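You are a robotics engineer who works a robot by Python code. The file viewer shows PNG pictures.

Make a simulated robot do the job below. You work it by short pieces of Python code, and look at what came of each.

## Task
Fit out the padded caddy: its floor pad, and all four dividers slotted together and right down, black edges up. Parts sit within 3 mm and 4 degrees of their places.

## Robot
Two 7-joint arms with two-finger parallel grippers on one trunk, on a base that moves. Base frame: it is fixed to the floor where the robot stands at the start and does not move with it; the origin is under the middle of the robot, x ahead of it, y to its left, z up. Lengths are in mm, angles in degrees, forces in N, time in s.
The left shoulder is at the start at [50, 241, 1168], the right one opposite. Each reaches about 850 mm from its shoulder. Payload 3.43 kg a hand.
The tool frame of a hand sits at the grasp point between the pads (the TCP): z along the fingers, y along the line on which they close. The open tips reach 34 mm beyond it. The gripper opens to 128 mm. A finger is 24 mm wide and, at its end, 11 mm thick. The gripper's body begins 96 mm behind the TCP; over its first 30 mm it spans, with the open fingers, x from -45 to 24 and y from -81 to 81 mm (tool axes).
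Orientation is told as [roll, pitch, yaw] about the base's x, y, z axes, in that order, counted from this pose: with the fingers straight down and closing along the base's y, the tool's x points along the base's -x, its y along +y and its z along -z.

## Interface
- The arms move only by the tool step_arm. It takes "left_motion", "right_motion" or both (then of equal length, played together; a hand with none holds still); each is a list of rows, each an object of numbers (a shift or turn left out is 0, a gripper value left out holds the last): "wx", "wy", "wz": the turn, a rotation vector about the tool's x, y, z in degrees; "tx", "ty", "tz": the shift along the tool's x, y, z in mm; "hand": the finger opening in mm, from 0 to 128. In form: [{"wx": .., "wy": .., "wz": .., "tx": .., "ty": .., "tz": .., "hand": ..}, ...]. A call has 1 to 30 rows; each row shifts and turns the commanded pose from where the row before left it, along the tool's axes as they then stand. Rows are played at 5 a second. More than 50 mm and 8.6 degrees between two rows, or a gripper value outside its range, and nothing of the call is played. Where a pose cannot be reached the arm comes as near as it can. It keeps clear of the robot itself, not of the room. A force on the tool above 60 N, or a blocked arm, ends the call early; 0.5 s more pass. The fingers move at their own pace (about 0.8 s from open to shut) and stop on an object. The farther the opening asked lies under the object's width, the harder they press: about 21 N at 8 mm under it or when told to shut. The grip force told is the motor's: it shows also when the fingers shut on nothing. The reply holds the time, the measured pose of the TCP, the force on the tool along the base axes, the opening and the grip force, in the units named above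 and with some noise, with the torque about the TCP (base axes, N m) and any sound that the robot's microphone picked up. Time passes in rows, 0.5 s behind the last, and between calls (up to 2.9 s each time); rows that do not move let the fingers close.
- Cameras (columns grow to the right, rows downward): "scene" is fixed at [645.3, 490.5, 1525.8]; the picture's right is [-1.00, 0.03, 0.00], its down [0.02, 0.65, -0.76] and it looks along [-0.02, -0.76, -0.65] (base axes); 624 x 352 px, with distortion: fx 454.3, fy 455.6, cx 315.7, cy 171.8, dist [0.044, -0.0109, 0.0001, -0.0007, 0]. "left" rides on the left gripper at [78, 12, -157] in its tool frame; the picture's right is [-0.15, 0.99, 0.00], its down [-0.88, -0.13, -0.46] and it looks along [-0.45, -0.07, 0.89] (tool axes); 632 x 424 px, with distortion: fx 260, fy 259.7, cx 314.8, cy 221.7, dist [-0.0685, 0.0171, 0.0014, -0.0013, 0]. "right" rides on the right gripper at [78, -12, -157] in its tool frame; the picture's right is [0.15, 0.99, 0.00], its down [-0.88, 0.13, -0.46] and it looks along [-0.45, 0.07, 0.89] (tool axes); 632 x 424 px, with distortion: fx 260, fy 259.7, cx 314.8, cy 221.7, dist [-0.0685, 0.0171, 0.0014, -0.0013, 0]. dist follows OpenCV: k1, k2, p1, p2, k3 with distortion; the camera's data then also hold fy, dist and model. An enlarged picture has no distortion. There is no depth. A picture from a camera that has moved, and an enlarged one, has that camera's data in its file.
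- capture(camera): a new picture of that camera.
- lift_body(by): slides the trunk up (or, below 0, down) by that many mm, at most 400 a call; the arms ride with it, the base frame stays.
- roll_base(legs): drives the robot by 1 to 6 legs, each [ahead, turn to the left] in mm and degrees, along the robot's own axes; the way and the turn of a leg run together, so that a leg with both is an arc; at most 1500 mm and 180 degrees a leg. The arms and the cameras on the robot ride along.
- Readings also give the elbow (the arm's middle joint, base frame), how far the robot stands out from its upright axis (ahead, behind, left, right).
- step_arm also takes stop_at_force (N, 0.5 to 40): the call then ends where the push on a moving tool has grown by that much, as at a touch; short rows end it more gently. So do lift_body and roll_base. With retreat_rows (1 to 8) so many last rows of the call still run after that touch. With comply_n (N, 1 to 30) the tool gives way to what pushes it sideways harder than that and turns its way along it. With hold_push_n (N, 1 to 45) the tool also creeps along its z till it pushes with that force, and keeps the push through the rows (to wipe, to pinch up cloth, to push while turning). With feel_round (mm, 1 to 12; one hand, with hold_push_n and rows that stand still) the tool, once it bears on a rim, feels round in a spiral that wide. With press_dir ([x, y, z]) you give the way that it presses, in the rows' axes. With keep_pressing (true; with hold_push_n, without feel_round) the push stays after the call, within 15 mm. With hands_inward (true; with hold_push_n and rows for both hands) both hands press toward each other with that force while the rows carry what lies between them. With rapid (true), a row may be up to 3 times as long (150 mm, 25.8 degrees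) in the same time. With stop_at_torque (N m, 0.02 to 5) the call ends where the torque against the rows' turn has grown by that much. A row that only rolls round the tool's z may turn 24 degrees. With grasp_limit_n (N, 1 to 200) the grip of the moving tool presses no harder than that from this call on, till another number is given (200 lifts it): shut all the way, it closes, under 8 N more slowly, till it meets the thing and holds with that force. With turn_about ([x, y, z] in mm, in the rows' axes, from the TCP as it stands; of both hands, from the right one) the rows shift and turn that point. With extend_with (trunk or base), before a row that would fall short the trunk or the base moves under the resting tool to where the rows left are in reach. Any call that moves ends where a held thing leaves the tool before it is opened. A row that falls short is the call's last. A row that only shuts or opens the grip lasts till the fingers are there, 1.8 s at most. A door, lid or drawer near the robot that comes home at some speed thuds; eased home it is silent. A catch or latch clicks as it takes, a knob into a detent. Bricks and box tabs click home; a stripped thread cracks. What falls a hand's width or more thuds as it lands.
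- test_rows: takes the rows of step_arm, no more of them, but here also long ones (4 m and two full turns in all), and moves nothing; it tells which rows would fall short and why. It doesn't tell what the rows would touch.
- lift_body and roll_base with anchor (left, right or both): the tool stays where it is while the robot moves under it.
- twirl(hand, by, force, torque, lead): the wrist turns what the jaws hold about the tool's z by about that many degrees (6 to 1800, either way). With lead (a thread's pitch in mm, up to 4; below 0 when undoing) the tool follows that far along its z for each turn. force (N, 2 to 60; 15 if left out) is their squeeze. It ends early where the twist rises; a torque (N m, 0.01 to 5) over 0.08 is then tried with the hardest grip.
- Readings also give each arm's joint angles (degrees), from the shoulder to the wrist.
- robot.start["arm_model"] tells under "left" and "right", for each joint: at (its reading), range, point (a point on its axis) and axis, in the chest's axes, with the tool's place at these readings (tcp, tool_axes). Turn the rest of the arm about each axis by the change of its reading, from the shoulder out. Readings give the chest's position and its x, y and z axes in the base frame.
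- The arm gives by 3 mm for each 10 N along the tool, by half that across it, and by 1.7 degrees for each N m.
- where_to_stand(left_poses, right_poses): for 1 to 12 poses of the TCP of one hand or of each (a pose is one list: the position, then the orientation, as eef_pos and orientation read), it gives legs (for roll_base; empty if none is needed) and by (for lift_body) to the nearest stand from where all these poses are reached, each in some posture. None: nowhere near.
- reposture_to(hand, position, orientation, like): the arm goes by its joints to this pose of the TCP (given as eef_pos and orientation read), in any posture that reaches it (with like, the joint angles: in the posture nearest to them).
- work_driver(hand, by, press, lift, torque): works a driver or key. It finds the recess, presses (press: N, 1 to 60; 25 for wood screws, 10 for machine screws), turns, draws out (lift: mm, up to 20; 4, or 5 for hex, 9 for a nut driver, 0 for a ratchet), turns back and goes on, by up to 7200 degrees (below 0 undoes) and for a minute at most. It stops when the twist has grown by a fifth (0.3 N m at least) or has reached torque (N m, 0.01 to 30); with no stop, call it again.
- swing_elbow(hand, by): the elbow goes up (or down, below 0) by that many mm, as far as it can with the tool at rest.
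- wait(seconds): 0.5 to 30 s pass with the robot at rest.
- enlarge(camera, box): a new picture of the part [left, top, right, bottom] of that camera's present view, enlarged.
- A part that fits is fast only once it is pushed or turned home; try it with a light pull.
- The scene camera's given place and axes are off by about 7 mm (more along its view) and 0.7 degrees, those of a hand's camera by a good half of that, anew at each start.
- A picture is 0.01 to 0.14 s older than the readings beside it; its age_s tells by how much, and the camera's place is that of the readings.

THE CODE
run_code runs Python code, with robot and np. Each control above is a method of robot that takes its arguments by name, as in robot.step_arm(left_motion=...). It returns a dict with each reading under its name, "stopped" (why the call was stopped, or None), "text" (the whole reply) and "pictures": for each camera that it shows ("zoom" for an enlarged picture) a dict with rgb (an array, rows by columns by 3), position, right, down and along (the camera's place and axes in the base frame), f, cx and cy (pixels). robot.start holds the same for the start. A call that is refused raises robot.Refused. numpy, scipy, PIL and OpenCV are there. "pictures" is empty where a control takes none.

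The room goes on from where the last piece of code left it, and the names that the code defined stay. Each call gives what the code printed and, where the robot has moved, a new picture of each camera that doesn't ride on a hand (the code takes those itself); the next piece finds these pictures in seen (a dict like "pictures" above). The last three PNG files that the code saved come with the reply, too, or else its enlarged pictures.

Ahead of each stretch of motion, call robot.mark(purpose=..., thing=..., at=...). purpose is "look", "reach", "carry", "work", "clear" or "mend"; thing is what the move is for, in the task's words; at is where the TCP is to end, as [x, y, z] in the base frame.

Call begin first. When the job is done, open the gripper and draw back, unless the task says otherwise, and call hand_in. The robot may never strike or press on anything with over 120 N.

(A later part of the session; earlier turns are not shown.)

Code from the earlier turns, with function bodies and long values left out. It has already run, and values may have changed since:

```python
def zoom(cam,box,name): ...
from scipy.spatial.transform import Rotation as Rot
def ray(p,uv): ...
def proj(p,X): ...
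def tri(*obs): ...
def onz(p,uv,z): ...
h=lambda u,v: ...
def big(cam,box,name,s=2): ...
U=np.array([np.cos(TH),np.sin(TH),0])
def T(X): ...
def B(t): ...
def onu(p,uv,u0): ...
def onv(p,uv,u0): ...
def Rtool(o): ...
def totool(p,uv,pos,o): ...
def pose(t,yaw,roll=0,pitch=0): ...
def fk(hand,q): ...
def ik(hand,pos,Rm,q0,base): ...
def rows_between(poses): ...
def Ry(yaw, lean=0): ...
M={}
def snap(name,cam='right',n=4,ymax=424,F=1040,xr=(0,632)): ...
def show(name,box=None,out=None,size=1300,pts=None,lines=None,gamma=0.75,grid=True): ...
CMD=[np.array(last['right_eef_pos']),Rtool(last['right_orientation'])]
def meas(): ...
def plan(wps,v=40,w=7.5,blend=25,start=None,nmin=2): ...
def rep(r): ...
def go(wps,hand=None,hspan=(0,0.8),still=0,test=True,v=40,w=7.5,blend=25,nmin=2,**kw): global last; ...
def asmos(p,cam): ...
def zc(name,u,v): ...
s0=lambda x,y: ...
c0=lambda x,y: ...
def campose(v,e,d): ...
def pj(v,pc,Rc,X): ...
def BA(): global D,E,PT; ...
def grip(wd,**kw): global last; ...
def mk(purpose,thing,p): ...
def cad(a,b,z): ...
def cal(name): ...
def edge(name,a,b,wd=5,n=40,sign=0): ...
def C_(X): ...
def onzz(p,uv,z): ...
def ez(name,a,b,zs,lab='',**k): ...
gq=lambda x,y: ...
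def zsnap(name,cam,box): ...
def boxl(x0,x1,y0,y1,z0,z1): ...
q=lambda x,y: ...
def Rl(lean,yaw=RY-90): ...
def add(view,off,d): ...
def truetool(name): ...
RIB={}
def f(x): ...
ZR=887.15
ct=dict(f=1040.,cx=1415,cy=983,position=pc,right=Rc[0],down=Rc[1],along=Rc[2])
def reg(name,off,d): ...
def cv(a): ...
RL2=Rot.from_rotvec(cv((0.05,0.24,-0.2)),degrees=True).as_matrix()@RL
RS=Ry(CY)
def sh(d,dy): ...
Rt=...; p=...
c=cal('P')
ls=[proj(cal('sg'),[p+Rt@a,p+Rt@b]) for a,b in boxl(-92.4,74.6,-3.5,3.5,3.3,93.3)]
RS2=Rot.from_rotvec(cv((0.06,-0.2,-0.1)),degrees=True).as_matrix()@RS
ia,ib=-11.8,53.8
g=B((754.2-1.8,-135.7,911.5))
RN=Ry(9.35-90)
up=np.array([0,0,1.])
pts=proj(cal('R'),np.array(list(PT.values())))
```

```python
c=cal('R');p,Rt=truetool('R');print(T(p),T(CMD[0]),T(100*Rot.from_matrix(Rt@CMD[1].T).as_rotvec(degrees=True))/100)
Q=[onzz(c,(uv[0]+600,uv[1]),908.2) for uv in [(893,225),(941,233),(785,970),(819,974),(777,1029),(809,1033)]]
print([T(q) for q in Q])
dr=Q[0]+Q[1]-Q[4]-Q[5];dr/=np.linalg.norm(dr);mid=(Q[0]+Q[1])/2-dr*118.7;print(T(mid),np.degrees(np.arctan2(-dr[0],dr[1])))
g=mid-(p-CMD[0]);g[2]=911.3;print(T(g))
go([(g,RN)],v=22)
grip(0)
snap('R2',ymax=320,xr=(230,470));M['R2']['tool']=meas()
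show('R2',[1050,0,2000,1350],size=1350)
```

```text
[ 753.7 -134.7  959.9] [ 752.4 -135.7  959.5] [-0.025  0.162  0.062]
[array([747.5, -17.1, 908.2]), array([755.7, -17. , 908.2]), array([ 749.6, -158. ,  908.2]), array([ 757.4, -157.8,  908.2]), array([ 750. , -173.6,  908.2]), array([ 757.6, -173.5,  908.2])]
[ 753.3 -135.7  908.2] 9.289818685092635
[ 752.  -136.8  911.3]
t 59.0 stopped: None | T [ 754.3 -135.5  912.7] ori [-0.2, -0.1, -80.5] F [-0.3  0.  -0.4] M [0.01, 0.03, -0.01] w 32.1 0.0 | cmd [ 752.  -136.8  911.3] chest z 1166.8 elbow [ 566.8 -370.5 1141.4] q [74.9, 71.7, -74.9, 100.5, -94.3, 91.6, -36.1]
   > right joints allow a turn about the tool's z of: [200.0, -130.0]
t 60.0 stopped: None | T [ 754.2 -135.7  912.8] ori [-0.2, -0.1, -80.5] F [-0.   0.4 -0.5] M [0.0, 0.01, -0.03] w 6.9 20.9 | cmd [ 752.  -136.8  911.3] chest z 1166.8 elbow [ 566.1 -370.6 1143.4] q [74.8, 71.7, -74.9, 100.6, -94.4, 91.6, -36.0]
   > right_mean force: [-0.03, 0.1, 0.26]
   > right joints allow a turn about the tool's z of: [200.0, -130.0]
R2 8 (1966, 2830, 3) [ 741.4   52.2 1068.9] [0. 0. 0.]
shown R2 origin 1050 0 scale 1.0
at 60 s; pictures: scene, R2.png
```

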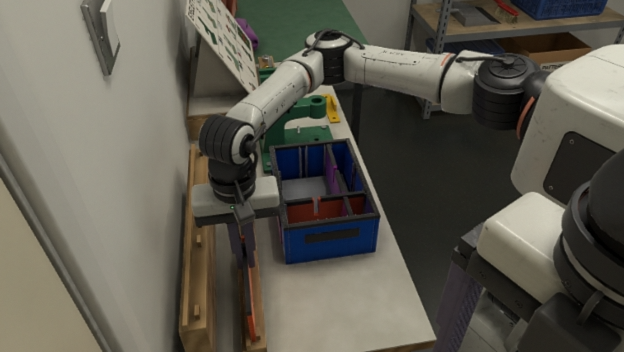

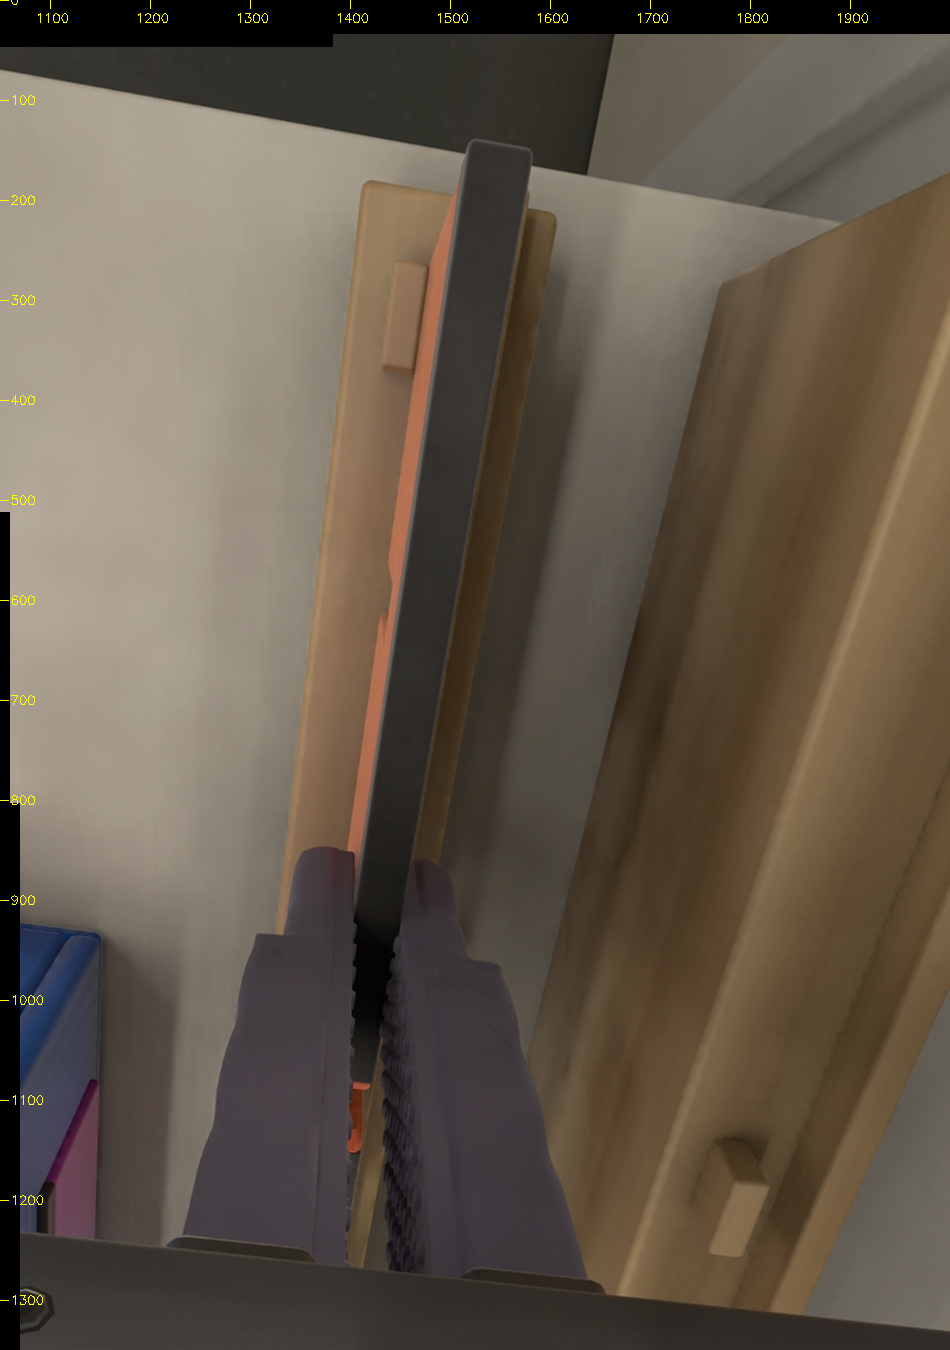

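```python
mk('carry','long orange divider',cad(18,0,887))
go([(g+up*112+U*0.5,RN),(cad(15.5,-0.1,1023),RL2),(cad(15.5,-0.1,992),RL2)],v=32,blend=20)
snap('U',ymax=320,xr=(170,560));M['U']['tool']=meas()
pts=proj(cal('U'),np.array([cad(*RIB[n],ZR) for n in RIB]))
show('U',[800,0,2000,1350],size=1350,pts=pts)
zsnap('sg','scene',[260,110,400,270]);show('sg',[150,0,480,350],size=1050)
```

```text
t 63.5 stopped: None | T [ 605.1 -328.2  992.1] ori [-0.2, -0.1, -80.5] F [-0.2  1.  -0.9] M [0.03, 0.01, -0.03] w 6.9 20.8 | cmd [ 603.6 -328.   992. ] chest z 1168.4 elbow [ 342.6 -473.9 1199.2] q [79.3, 119.2, -71.1, 123.8, -80.2, 95.1, -58.4]
   > right joints allow a turn about the tool's z of: [230.0, -110.0]
U 12 (1966, 2830, 3) [ 624.9 -159.  1148.9] [0. 0. 0.]
shown U origin 800 0 scale 1.0
shown sg origin 150 0 scale 3.0
at 63 s; pictures: scene, U.png, sg.png
```

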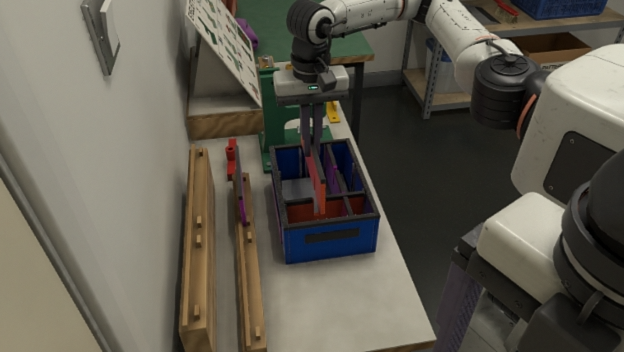

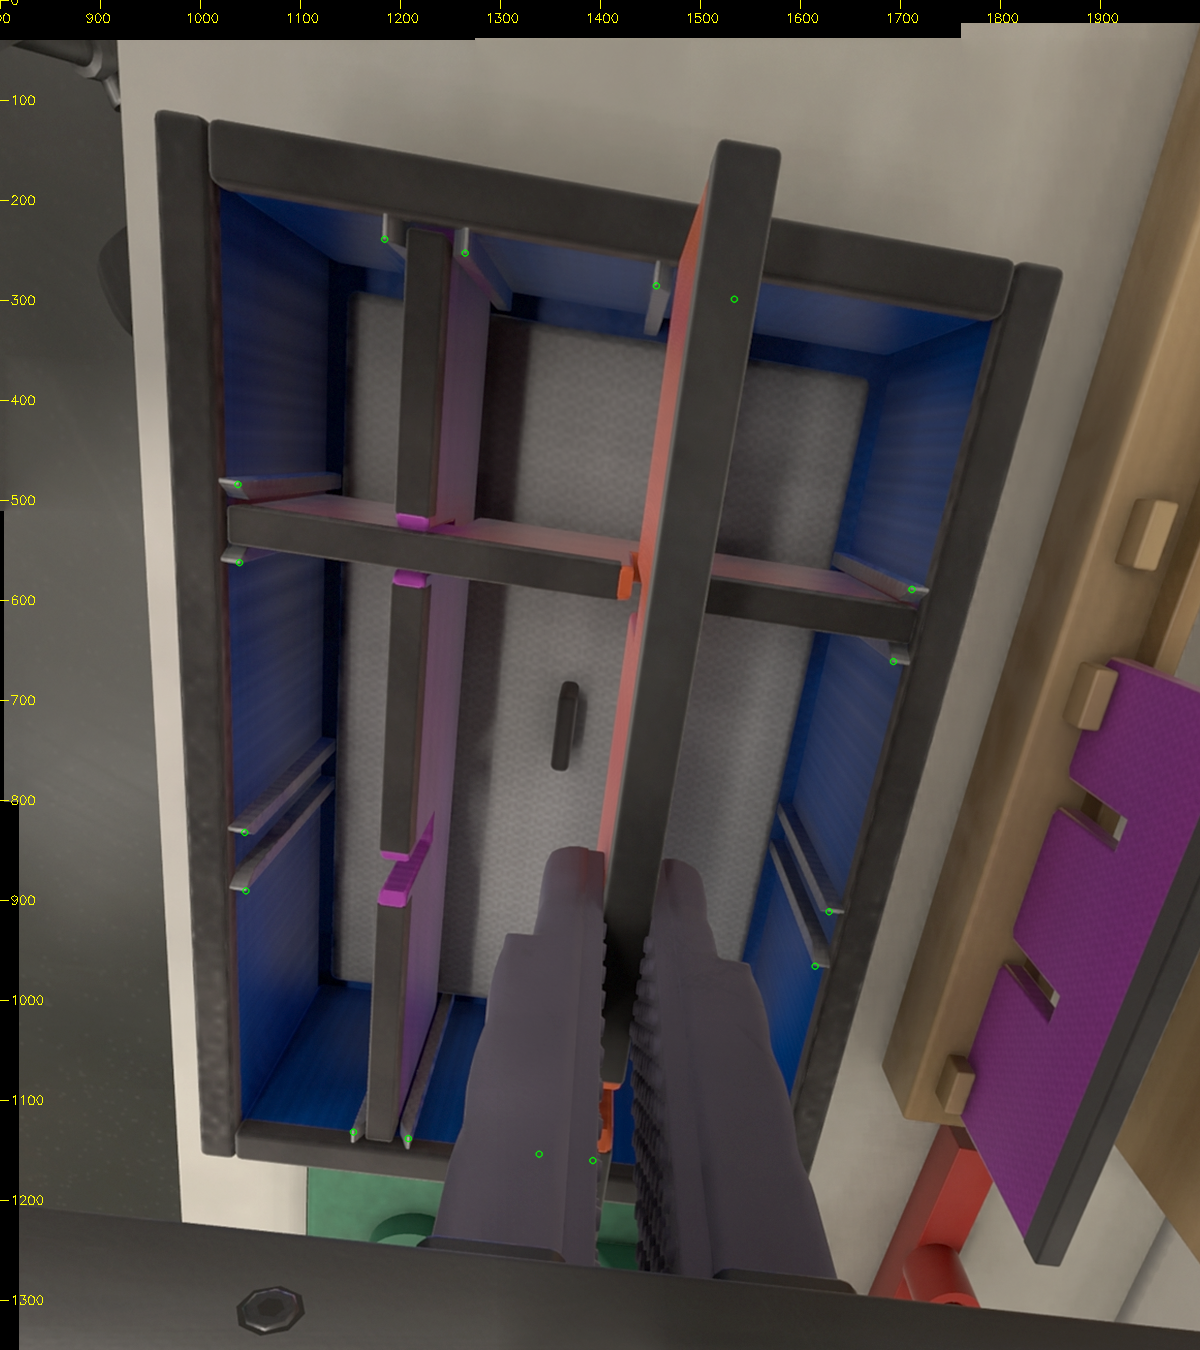

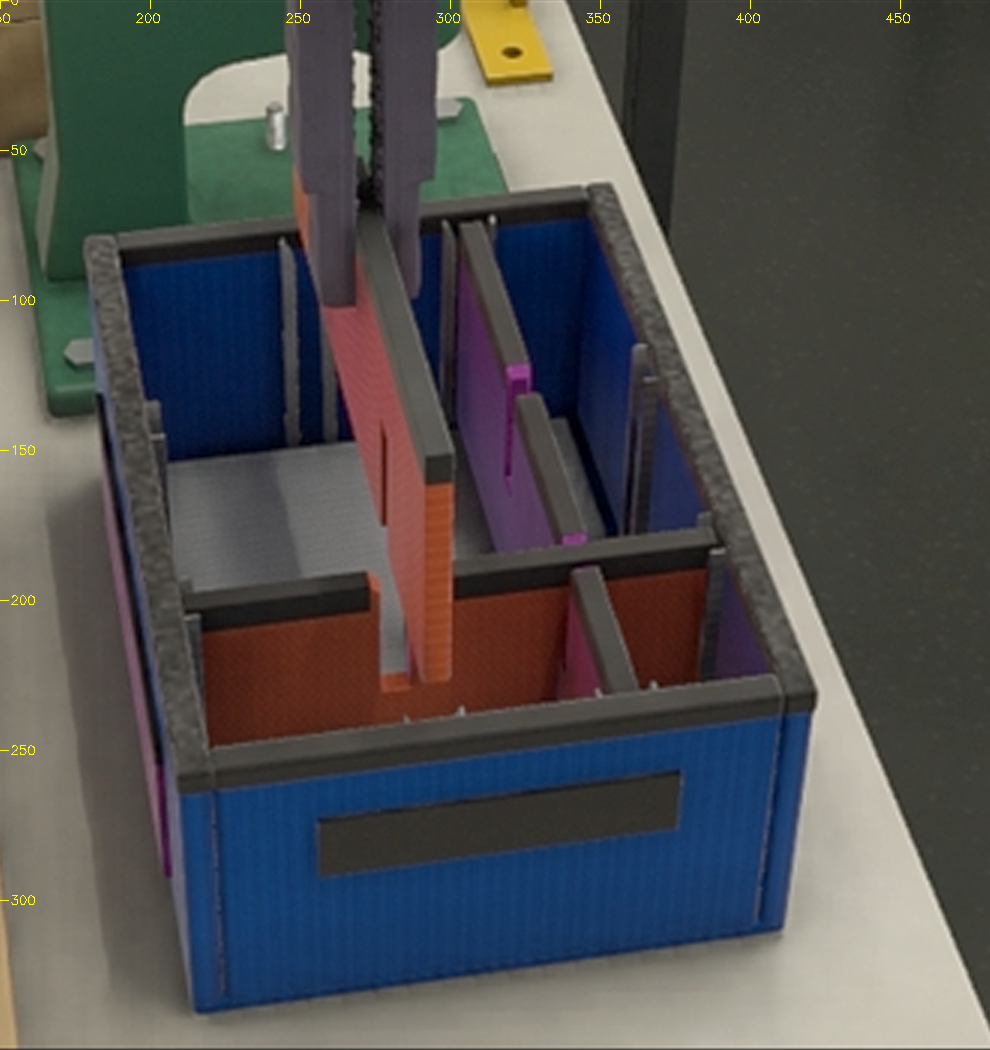

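```python
p,Rt=reg('U',800,dict(W1=(386,238),W2=(466,251),W3=(656,285),N4=(237,484),N3=(239,562),N2=(245,832),N1=(246,890),F4=(912,589),F3=(894,661),F2=(830,911),F1=(816,966),E1=(354,1132),E2=(408,1138)))
e1,e2=[C_(p+Rt@np.array(a)) for a in [(118.7,0,93.7),(-118.5,0,93.7)]];print(e1,e2)
c=cal('U')
print('S1',[C_(onzz(c,(x+800,y),884.5)) for x,y in [(228,505),(228,541),(621,566),(617,597),(918,608),(909,640)]])
print('L1',[C_(onzz(c,(x+800,y),884.5)) for x,y in [(408,228),(446,233),(366,1138),(391,1141)]])
m=(e1+e2)/2;ia,ib=15.5+(17.7-m[0]),-0.1+(0-m[1]);print(ia,ib)
assert abs(17.7-m[0])<2 and abs(m[1])<2 and abs(e1[0]-e2[0])<1.5
go([(cad(ia,ib,986),RL2),(cad(ia,ib,884),RL2)],v=5,blend=3,stop_at_force=6,still=2)
snap('W',ymax=320,xr=(100,600));M['W']['tool']=meas()
pts=proj(cal('W'),np.array([cad(*RIB[n],ZR) for n in RIB]))
show('W',[600,0,2400,1350],size=1800,pts=pts)
zsnap('sg','scene',[270,135,400,255]);show('sg',[110,0,510,350],size=1200)
```

```text
reg [-0.18 -0.15 -0.2   0.   -0.   -0.  ] rms 0.49 tool in caddy [1.7950e+01 1.5000e-01 9.9174e+02] cmd [ 1.55e+01 -1.00e-01  9.92e+02] rot err [-0.06 -0.11  0.28]
[ 17.57 118.82 898.01] [  17.92 -118.38  898.07]
S1 [array([-83.44,  58.39, 884.5 ]), array([-83.64,  50.46, 884.5 ]), array([ 10.05,  58.31, 884.5 ]), array([ 10.11,  51.2 , 884.5 ]), array([ 83.41,  59.17, 884.5 ]), array([ 83.25,  51.55, 884.5 ])]
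L1 [array([-44.27, 117.93, 884.5 ]), array([-36.23, 118.2 , 884.5 ]), array([ -45.08, -118.95,  884.5 ]), array([ -37.24, -118.97,  884.5 ])]
15.454999999999998 -0.31999999999999884
t 68.8 stopped: stopped in row 24 (right hand): the force on the tool changed by as much as was asked; the commanded pose now lies on the row's line, as far along as the tool got | T [ 605.7 -328.   889. ] ori [-0.1, -0.1, -80.5] F [-0.9  1.   0.4] M [0.01, -0.03, -0.01] w 6.9 21.3 | cmd [ 603.6 -328.3  884. ] chest z 1168.0 elbow [ 355.2 -474.6 1201.3] q [74.5, 117.8, -89.3, 124.4, -91.3, 75.2, -57.5]
   > right joints allow a turn about the tool's z of: [230.0, -110.0]
   > stopped in row 24 (right hand): the force on the tool changed by as much as was asked; the commanded pose now lies on the row's line, as far along as the tool got
W 16 (1966, 2830, 3) [ 623.4 -160.1 1045.7] [0. 0. 0.]
shown W origin 600 0 scale 1.0
shown sg origin 110 0 scale 3.0
at 69 s; pictures: scene, W.png, sg.png
```

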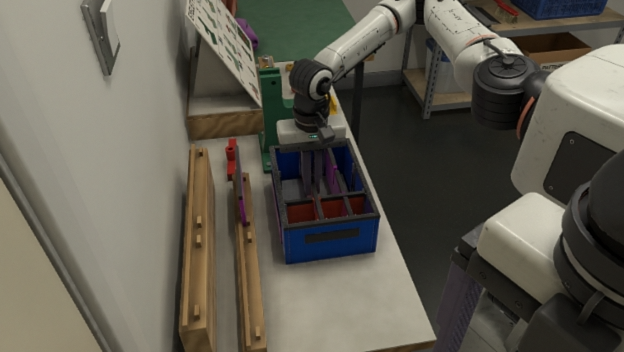

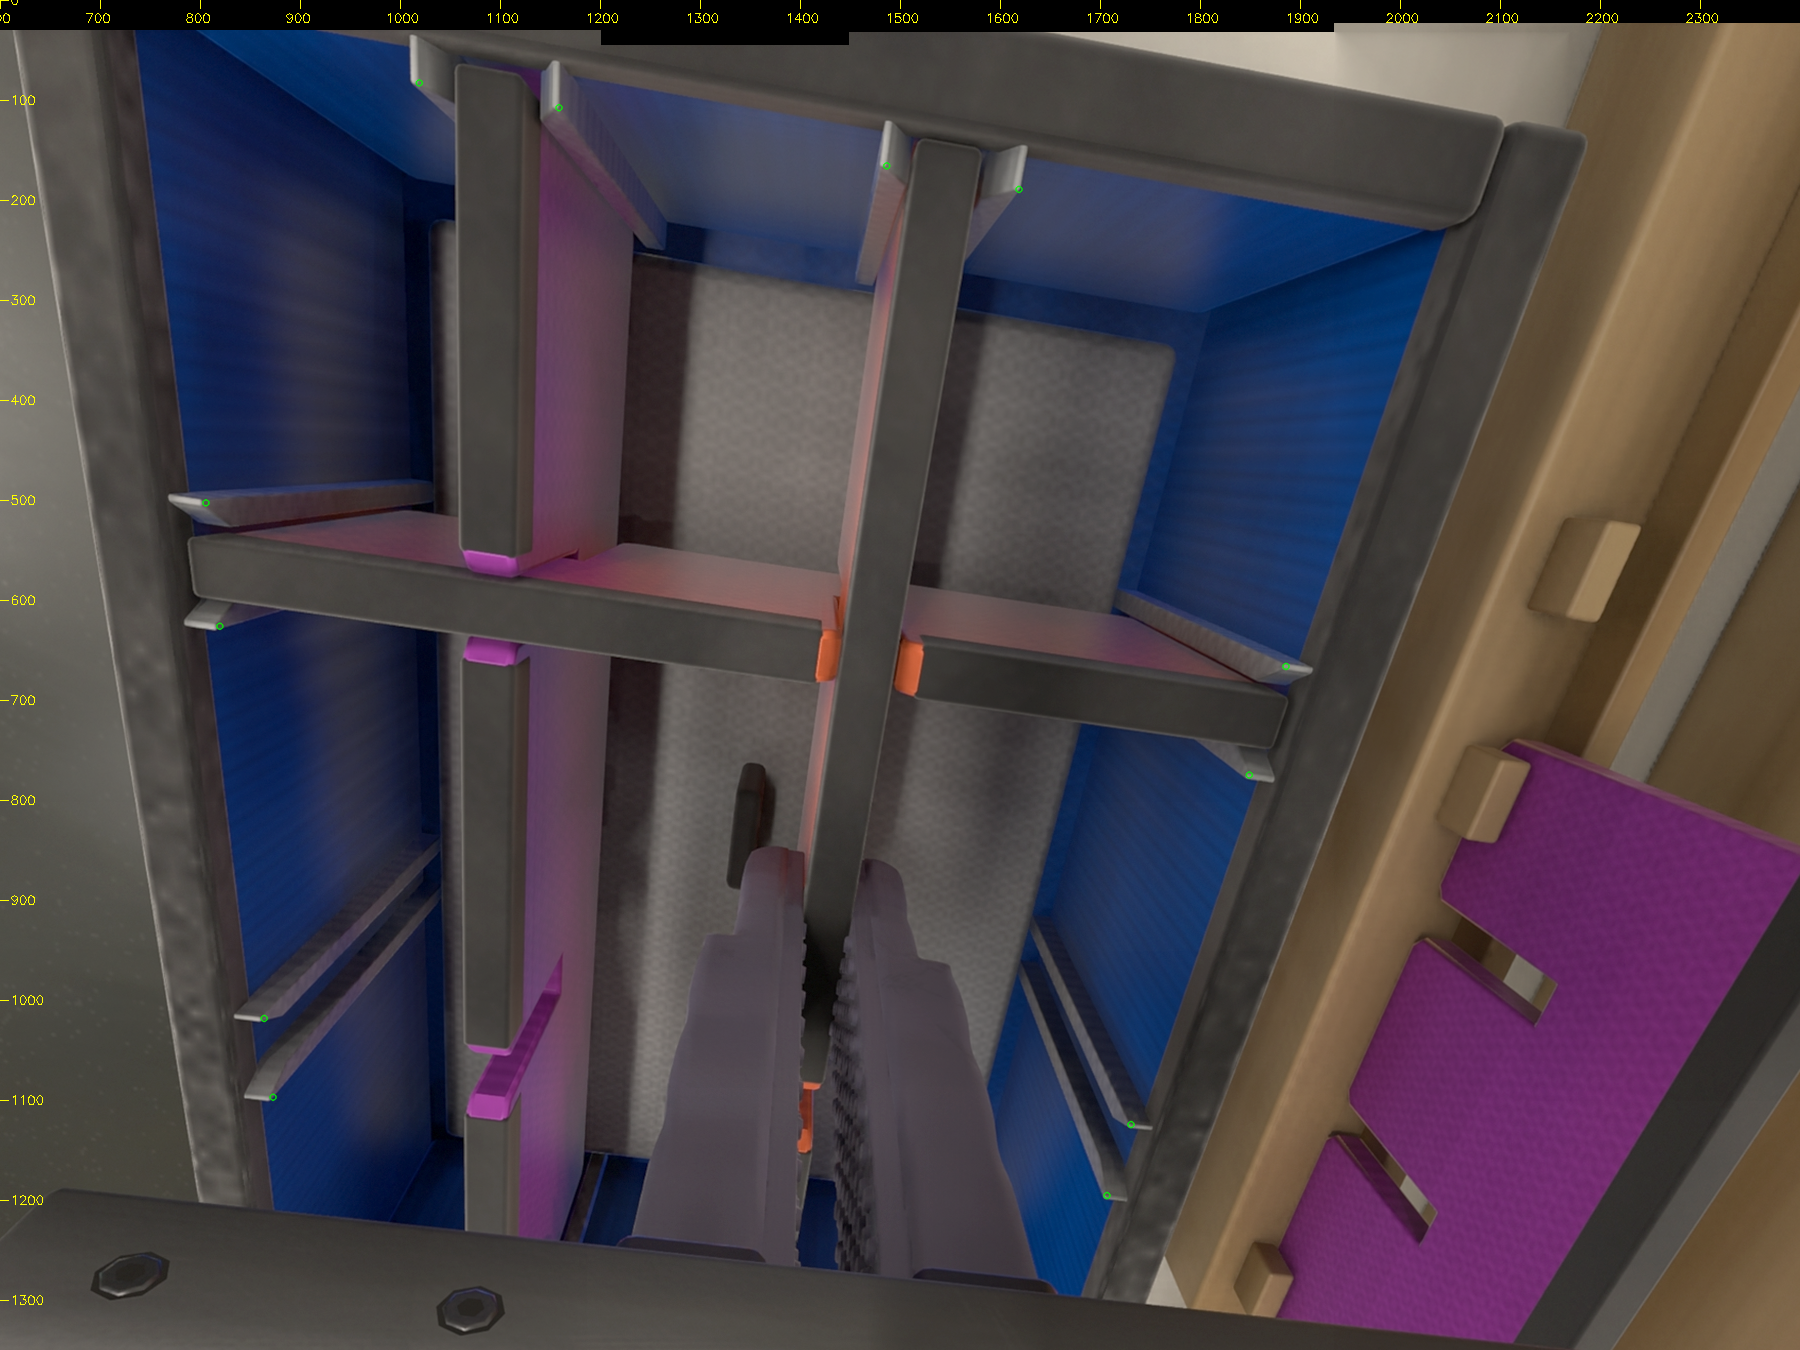

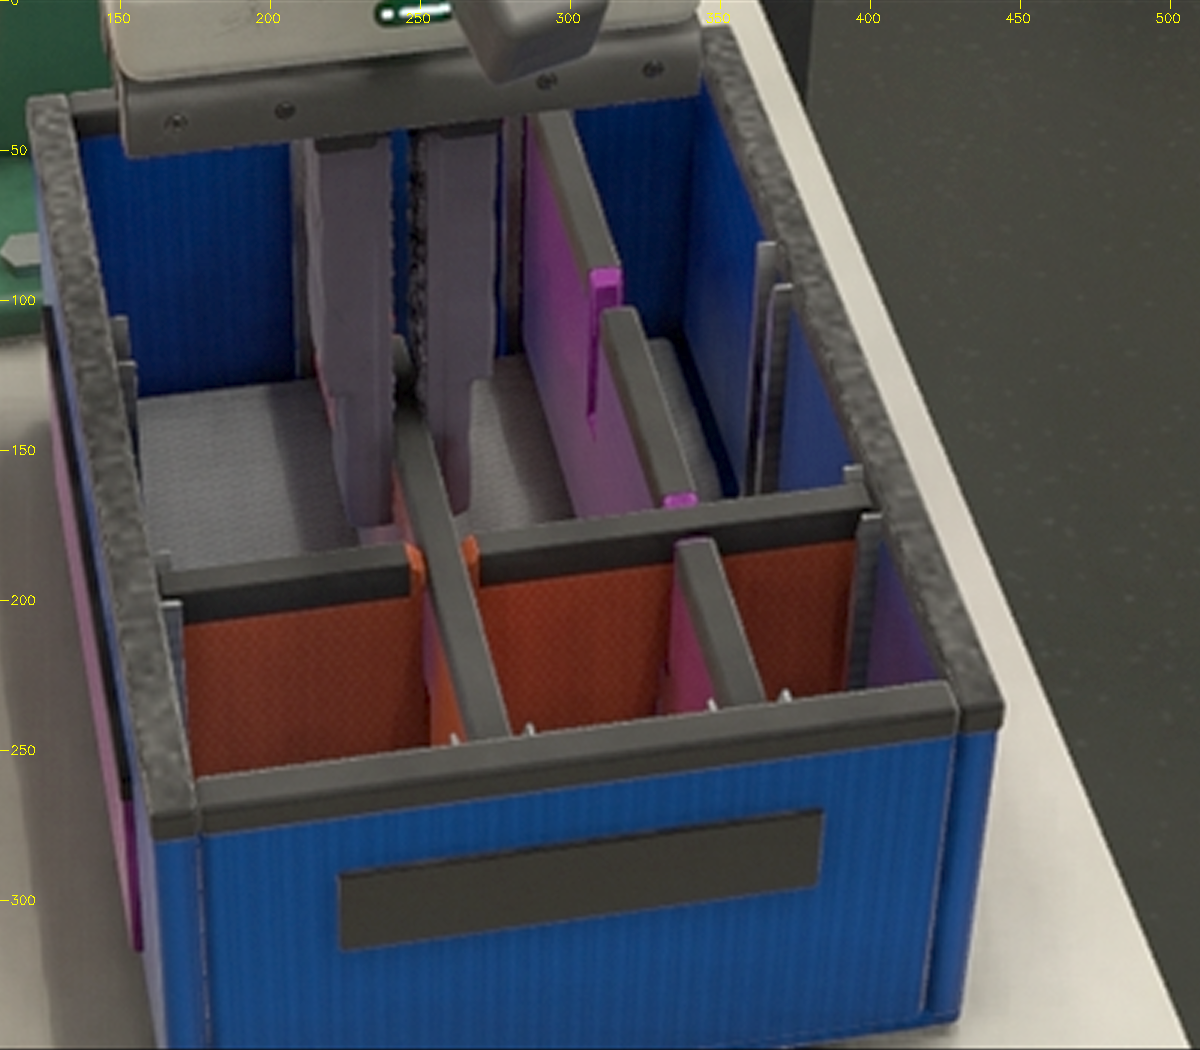

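```python
CMD[0]=cad(ia,ib,888.5)
mk('clear','long orange divider',cad(18,0,960))
grip(24)
g=B((756.7-1.9,-351.9-0.6,911.3))
mk('reach','short purple divider',g)
go([(cad(ia,ib,972),RL2),(g+up*70,RN),(g+up*48,RN)],hand=32,hspan=(0.3,1),v=34,blend=25)
snap('X',ymax=320,xr=(0,480));M['X']['tool']=meas()
pts=proj(cal('X'),np.array(list(PT.values())))
show('X',[100,0,1900,1350],size=1800,pts=pts)
```

```text
t 69.6 stopped: None | T [ 605.6 -328.1  889. ] ori [-0.1, -0.1, -80.5] F [-0.4  0.8 -0.8] M [0.0, -0.03, -0.01] w 23.8 0.0 | cmd [ 603.6 -328.3  888.5] chest z 1168.0 elbow [ 355.2 -474.6 1201.3] q [74.5, 117.9, -89.4, 124.4, -91.4, 75.2, -57.4]
   > right_mean force: [-0.16, -0.05, 0.12]
   > right joints allow a turn about the tool's z of: [230.0, -110.0]
t 72.0 stopped: None | T [ 756.8 -352.1  958.9] ori [-0.2, -0.2, -80.5] F [-0.1  0.2  0.3] M [-0.03, -0.02, -0.01] w 31.7 0.0 | cmd [ 754.8 -352.5  959.3] chest z 1168.2 elbow [ 471.1 -442.6 1177.8] q [72.3, 94.5, -68.9, 88.9, -88.7, 93.7, -69.5]
   > right joints allow a turn about the tool's z of: [240.0, -100.0]
X 16 (1966, 2830, 3) [ 777.  -159.1 1114.9] [0. 0. 0.]
shown X origin 100 0 scale 1.0
at 72 s; pictures: scene, X.png
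```

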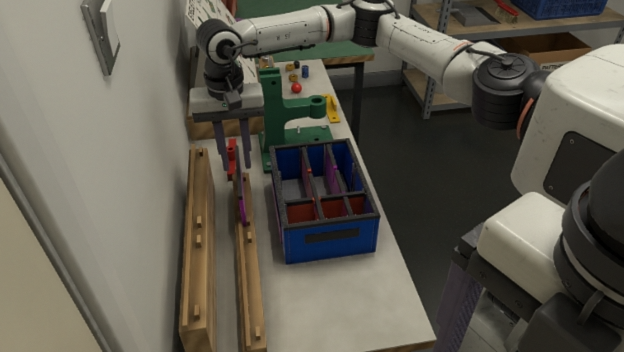

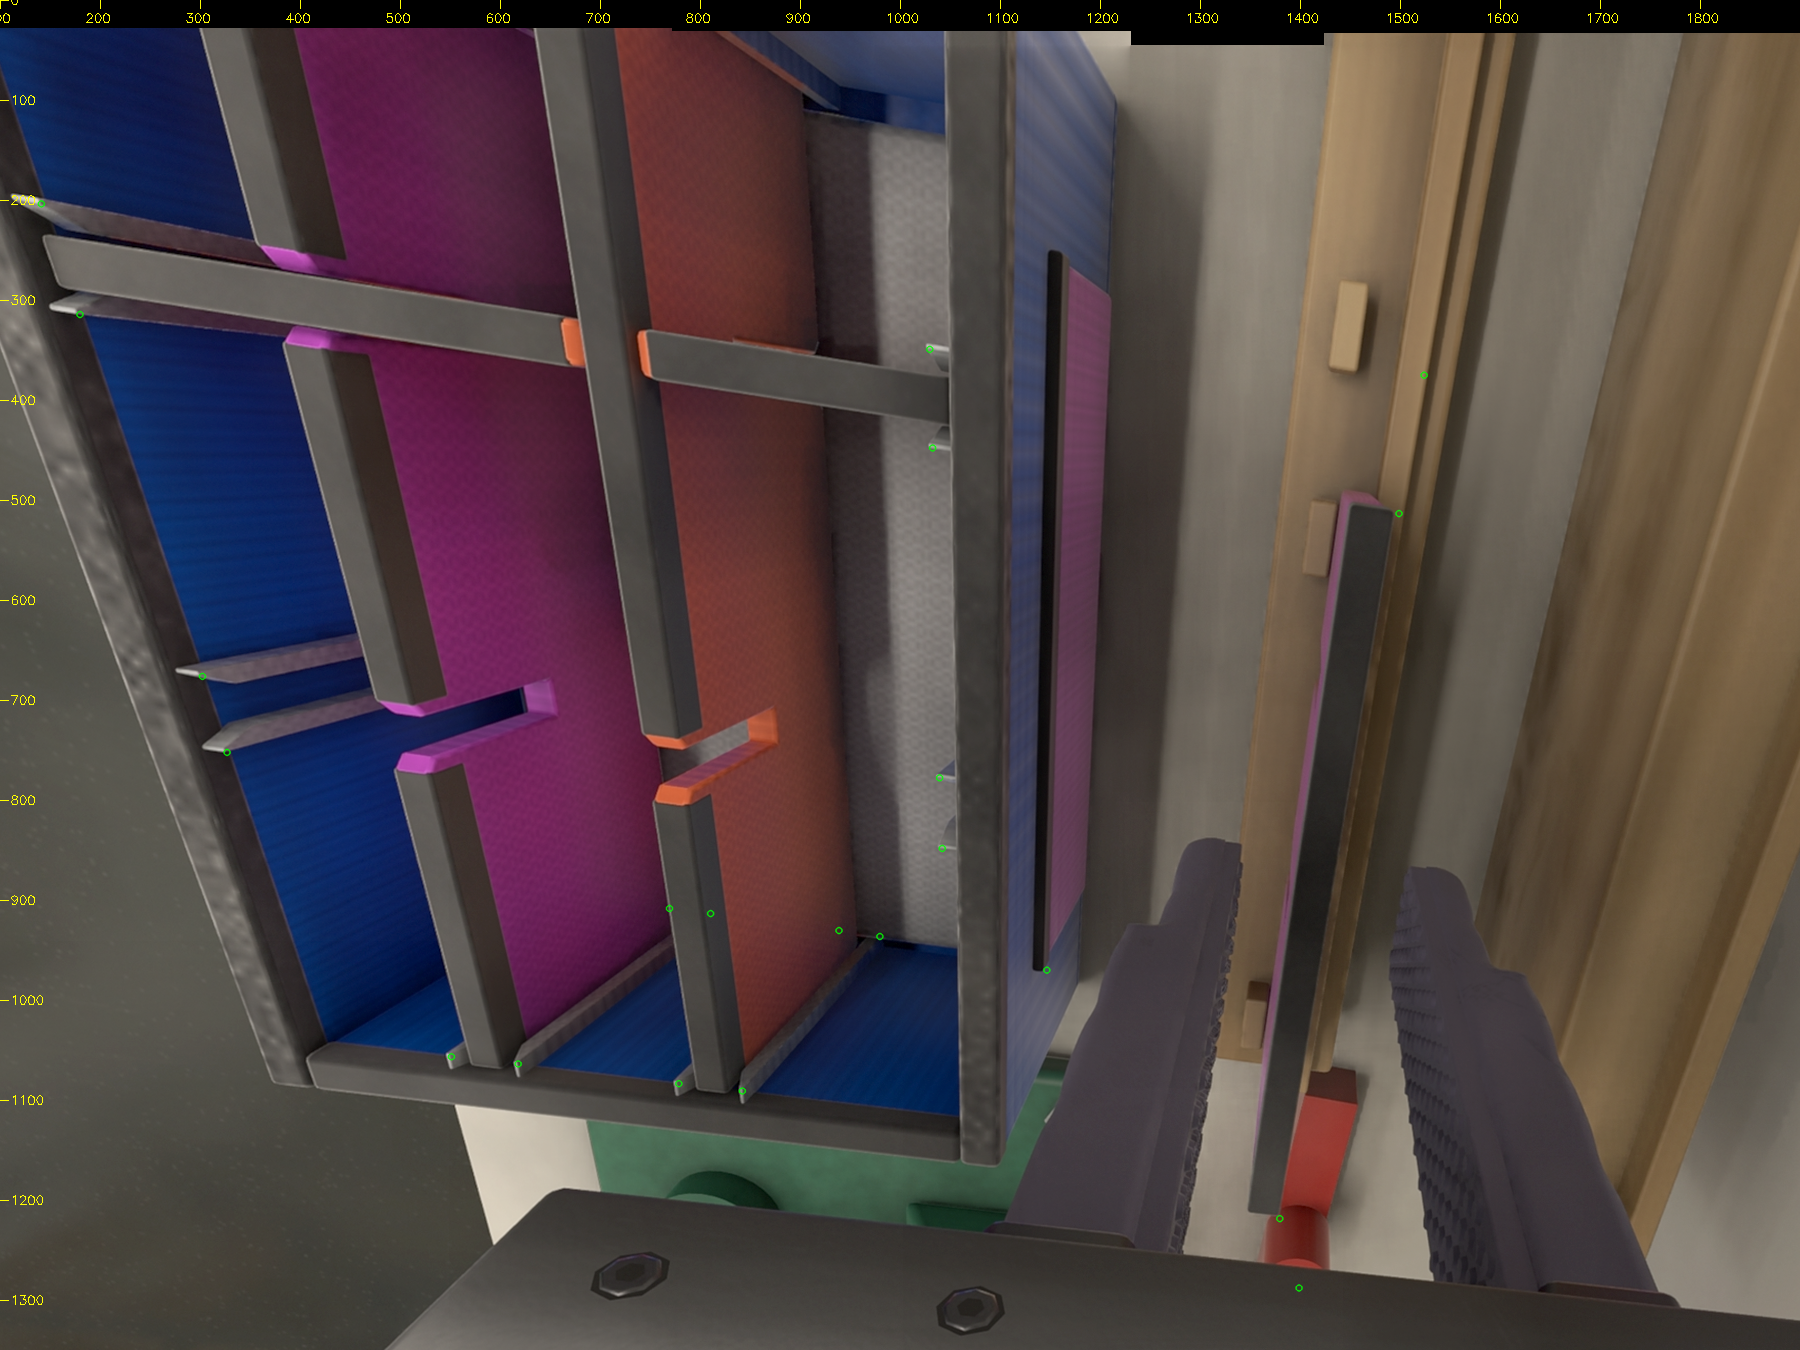

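```python
c=cal('X');p,Rt=truetool('X');print(T(p),T(CMD[0]),T(100*Rot.from_matrix(Rt@CMD[1].T).as_rotvec(degrees=True))/100)
Q=[onzz(c,(uv[0]+100,uv[1]),908.2) for uv in [(1350,503),(1395,509),(1250,1212),(1280,1215)]]
print([T(q) for q in Q])
dr=Q[0]+Q[1]-Q[2]-Q[3];print(np.linalg.norm(dr)/2);dr/=np.linalg.norm(dr);mid=np.mean(Q,0);print(T(mid),np.degrees(np.arctan2(-dr[0],dr[1])))
print('slots',[T(onu(cal('W'),(x+600,y),753)) for x,y in [(1558,985),(1535,1025),(1438,1212),(1425,1241)]])
g=mid+dr*9-(p-CMD[0]);g[2]=911.3;print(T(g))
go([(g,RN)],v=22)
grip(0)
snap('X2',ymax=320,xr=(230,470));M['X2']['tool']=meas()
show('X2',[1050,0,2000,1350],size=1350)
```

```text
[ 757.1 -351.   958.4] [ 754.8 -352.5  959.3] [-0.121  0.212  0.142]
[array([ 750.8, -276.4,  908.2]), array([ 759.2, -276.1,  908.2]), array([ 754.1, -444.1,  908.2]), array([ 761.9, -443.8,  908.2])]
167.73936154552175
[ 756.5 -360.1  908.2] 9.498545318012397
slots [array([ 753. , -316.3,  865.3]), array([ 753. , -325.7,  865.1]), array([ 753. , -373.5,  866.2]), array([ 753. , -381.3,  866.9])]
[ 754.1 -352.6  911.3]
t 73.3 stopped: None | T [ 754.9 -351.6  910.3] ori [-0.2, -0.2, -80.5] F [-0.3 -0.7  1. ] M [0.03, 0.0, -0.01] w 31.7 0.1 | cmd [ 754.1 -352.6  911.3] chest z 1168.2 elbow [ 471.1 -441.3 1177.9] q [67.7, 94.9, -73.4, 89.6, -88.2, 84.6, -69.3]
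   > right joints allow a turn about the tool's z of: [240.0, -100.0]
t 74.1 stopped: None | T [ 755.4 -351.6  909.9] ori [-0.1, -0.1, -80.6] F [ 0.9  0.6 -0.2] M [-0.03, -0.04, -0.04] w 6.9 20.4 | cmd [ 754.1 -352.6  911.3] chest z 1168.2 elbow [ 471.1 -441.3 1177.9] q [67.7, 94.8, -73.4, 89.5, -88.2, 84.6, -69.3]
   > right_mean force: [0.25, 0.18, -0.3]
   > right joints allow a turn about the tool's z of: [240.0, -100.0]
X2 8 (1966, 2830, 3) [ 776.6 -161.3 1066.7] [0. 0. 0.]
shown X2 origin 1050 0 scale 1.0
at 74 s; pictures: scene, X2.png
```

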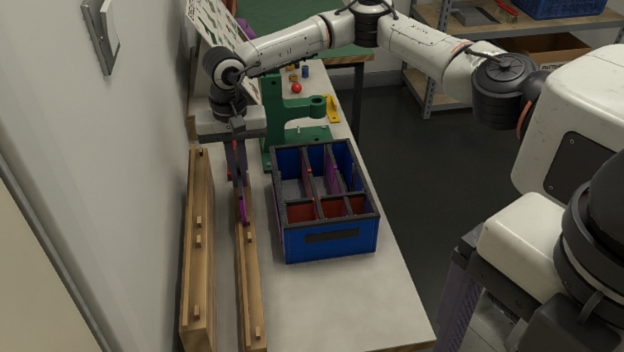

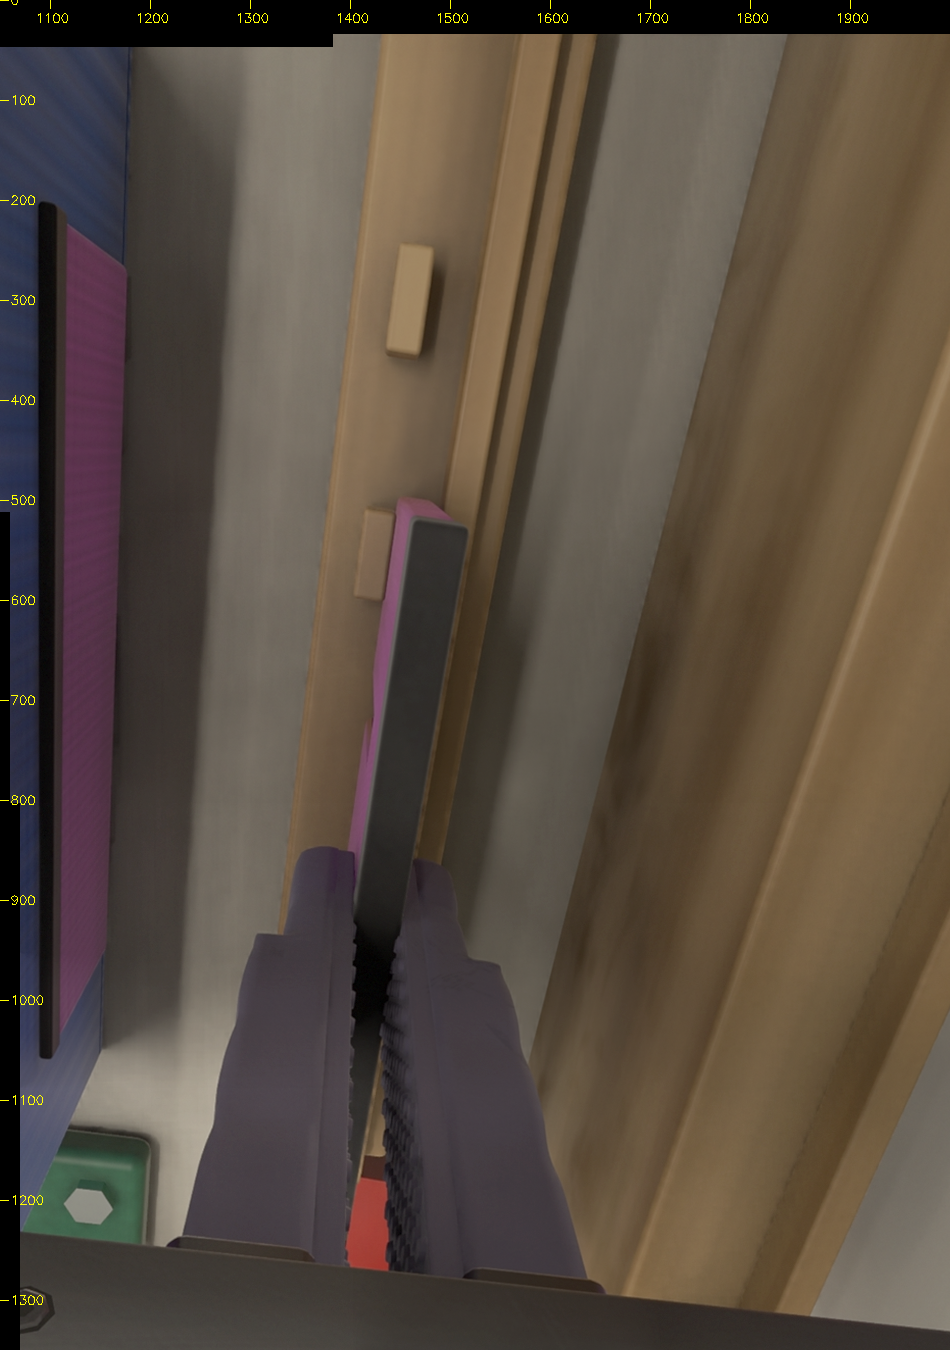

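```python
mk('carry','short purple divider',cad(-9,-30,887))
ia,ib=-11.5,-31.3
go([(g+up*108+U*0.5,RN),(cad(ia,ib,1020),RS2),(cad(ia,ib,991),RS2)],v=32,blend=20)
snap('Y',ymax=320,xr=(100,560));M['Y']['tool']=meas()
pts=proj(cal('Y'),np.array([cad(*RIB[n],ZR) for n in RIB]))
show('Y',[850,200,2250,1350],size=1400,pts=pts)
zsnap('sg','scene',[265,105,395,225]);show('sg',[110,0,510,350],size=1200)
```

```text
t 78.3 stopped: None | T [ 579.9 -359.1  991. ] ori [-0.2, -0.1, 9.4] F [-0.3 -0.1  0.3] M [-0.05, -0.01, 0.01] w 6.9 20.9 | cmd [ 577.1 -359.7  991. ] chest z 1168.1 elbow [ 300.7 -470.1 1196.4] q [81.7, 127.0, -73.7, 125.0, -80.6, 95.0, -155.0]
   > right joints allow a turn about the tool's z of: [340.0, -10.0]
Y 16 (1966, 2830, 3) [ 551.3 -292.5 1148.4] [0. 0. 0.]
shown Y origin 850 200 scale 1.0
shown sg origin 110 0 scale 3.0
at 78 s; pictures: scene, Y.png, sg.png
```

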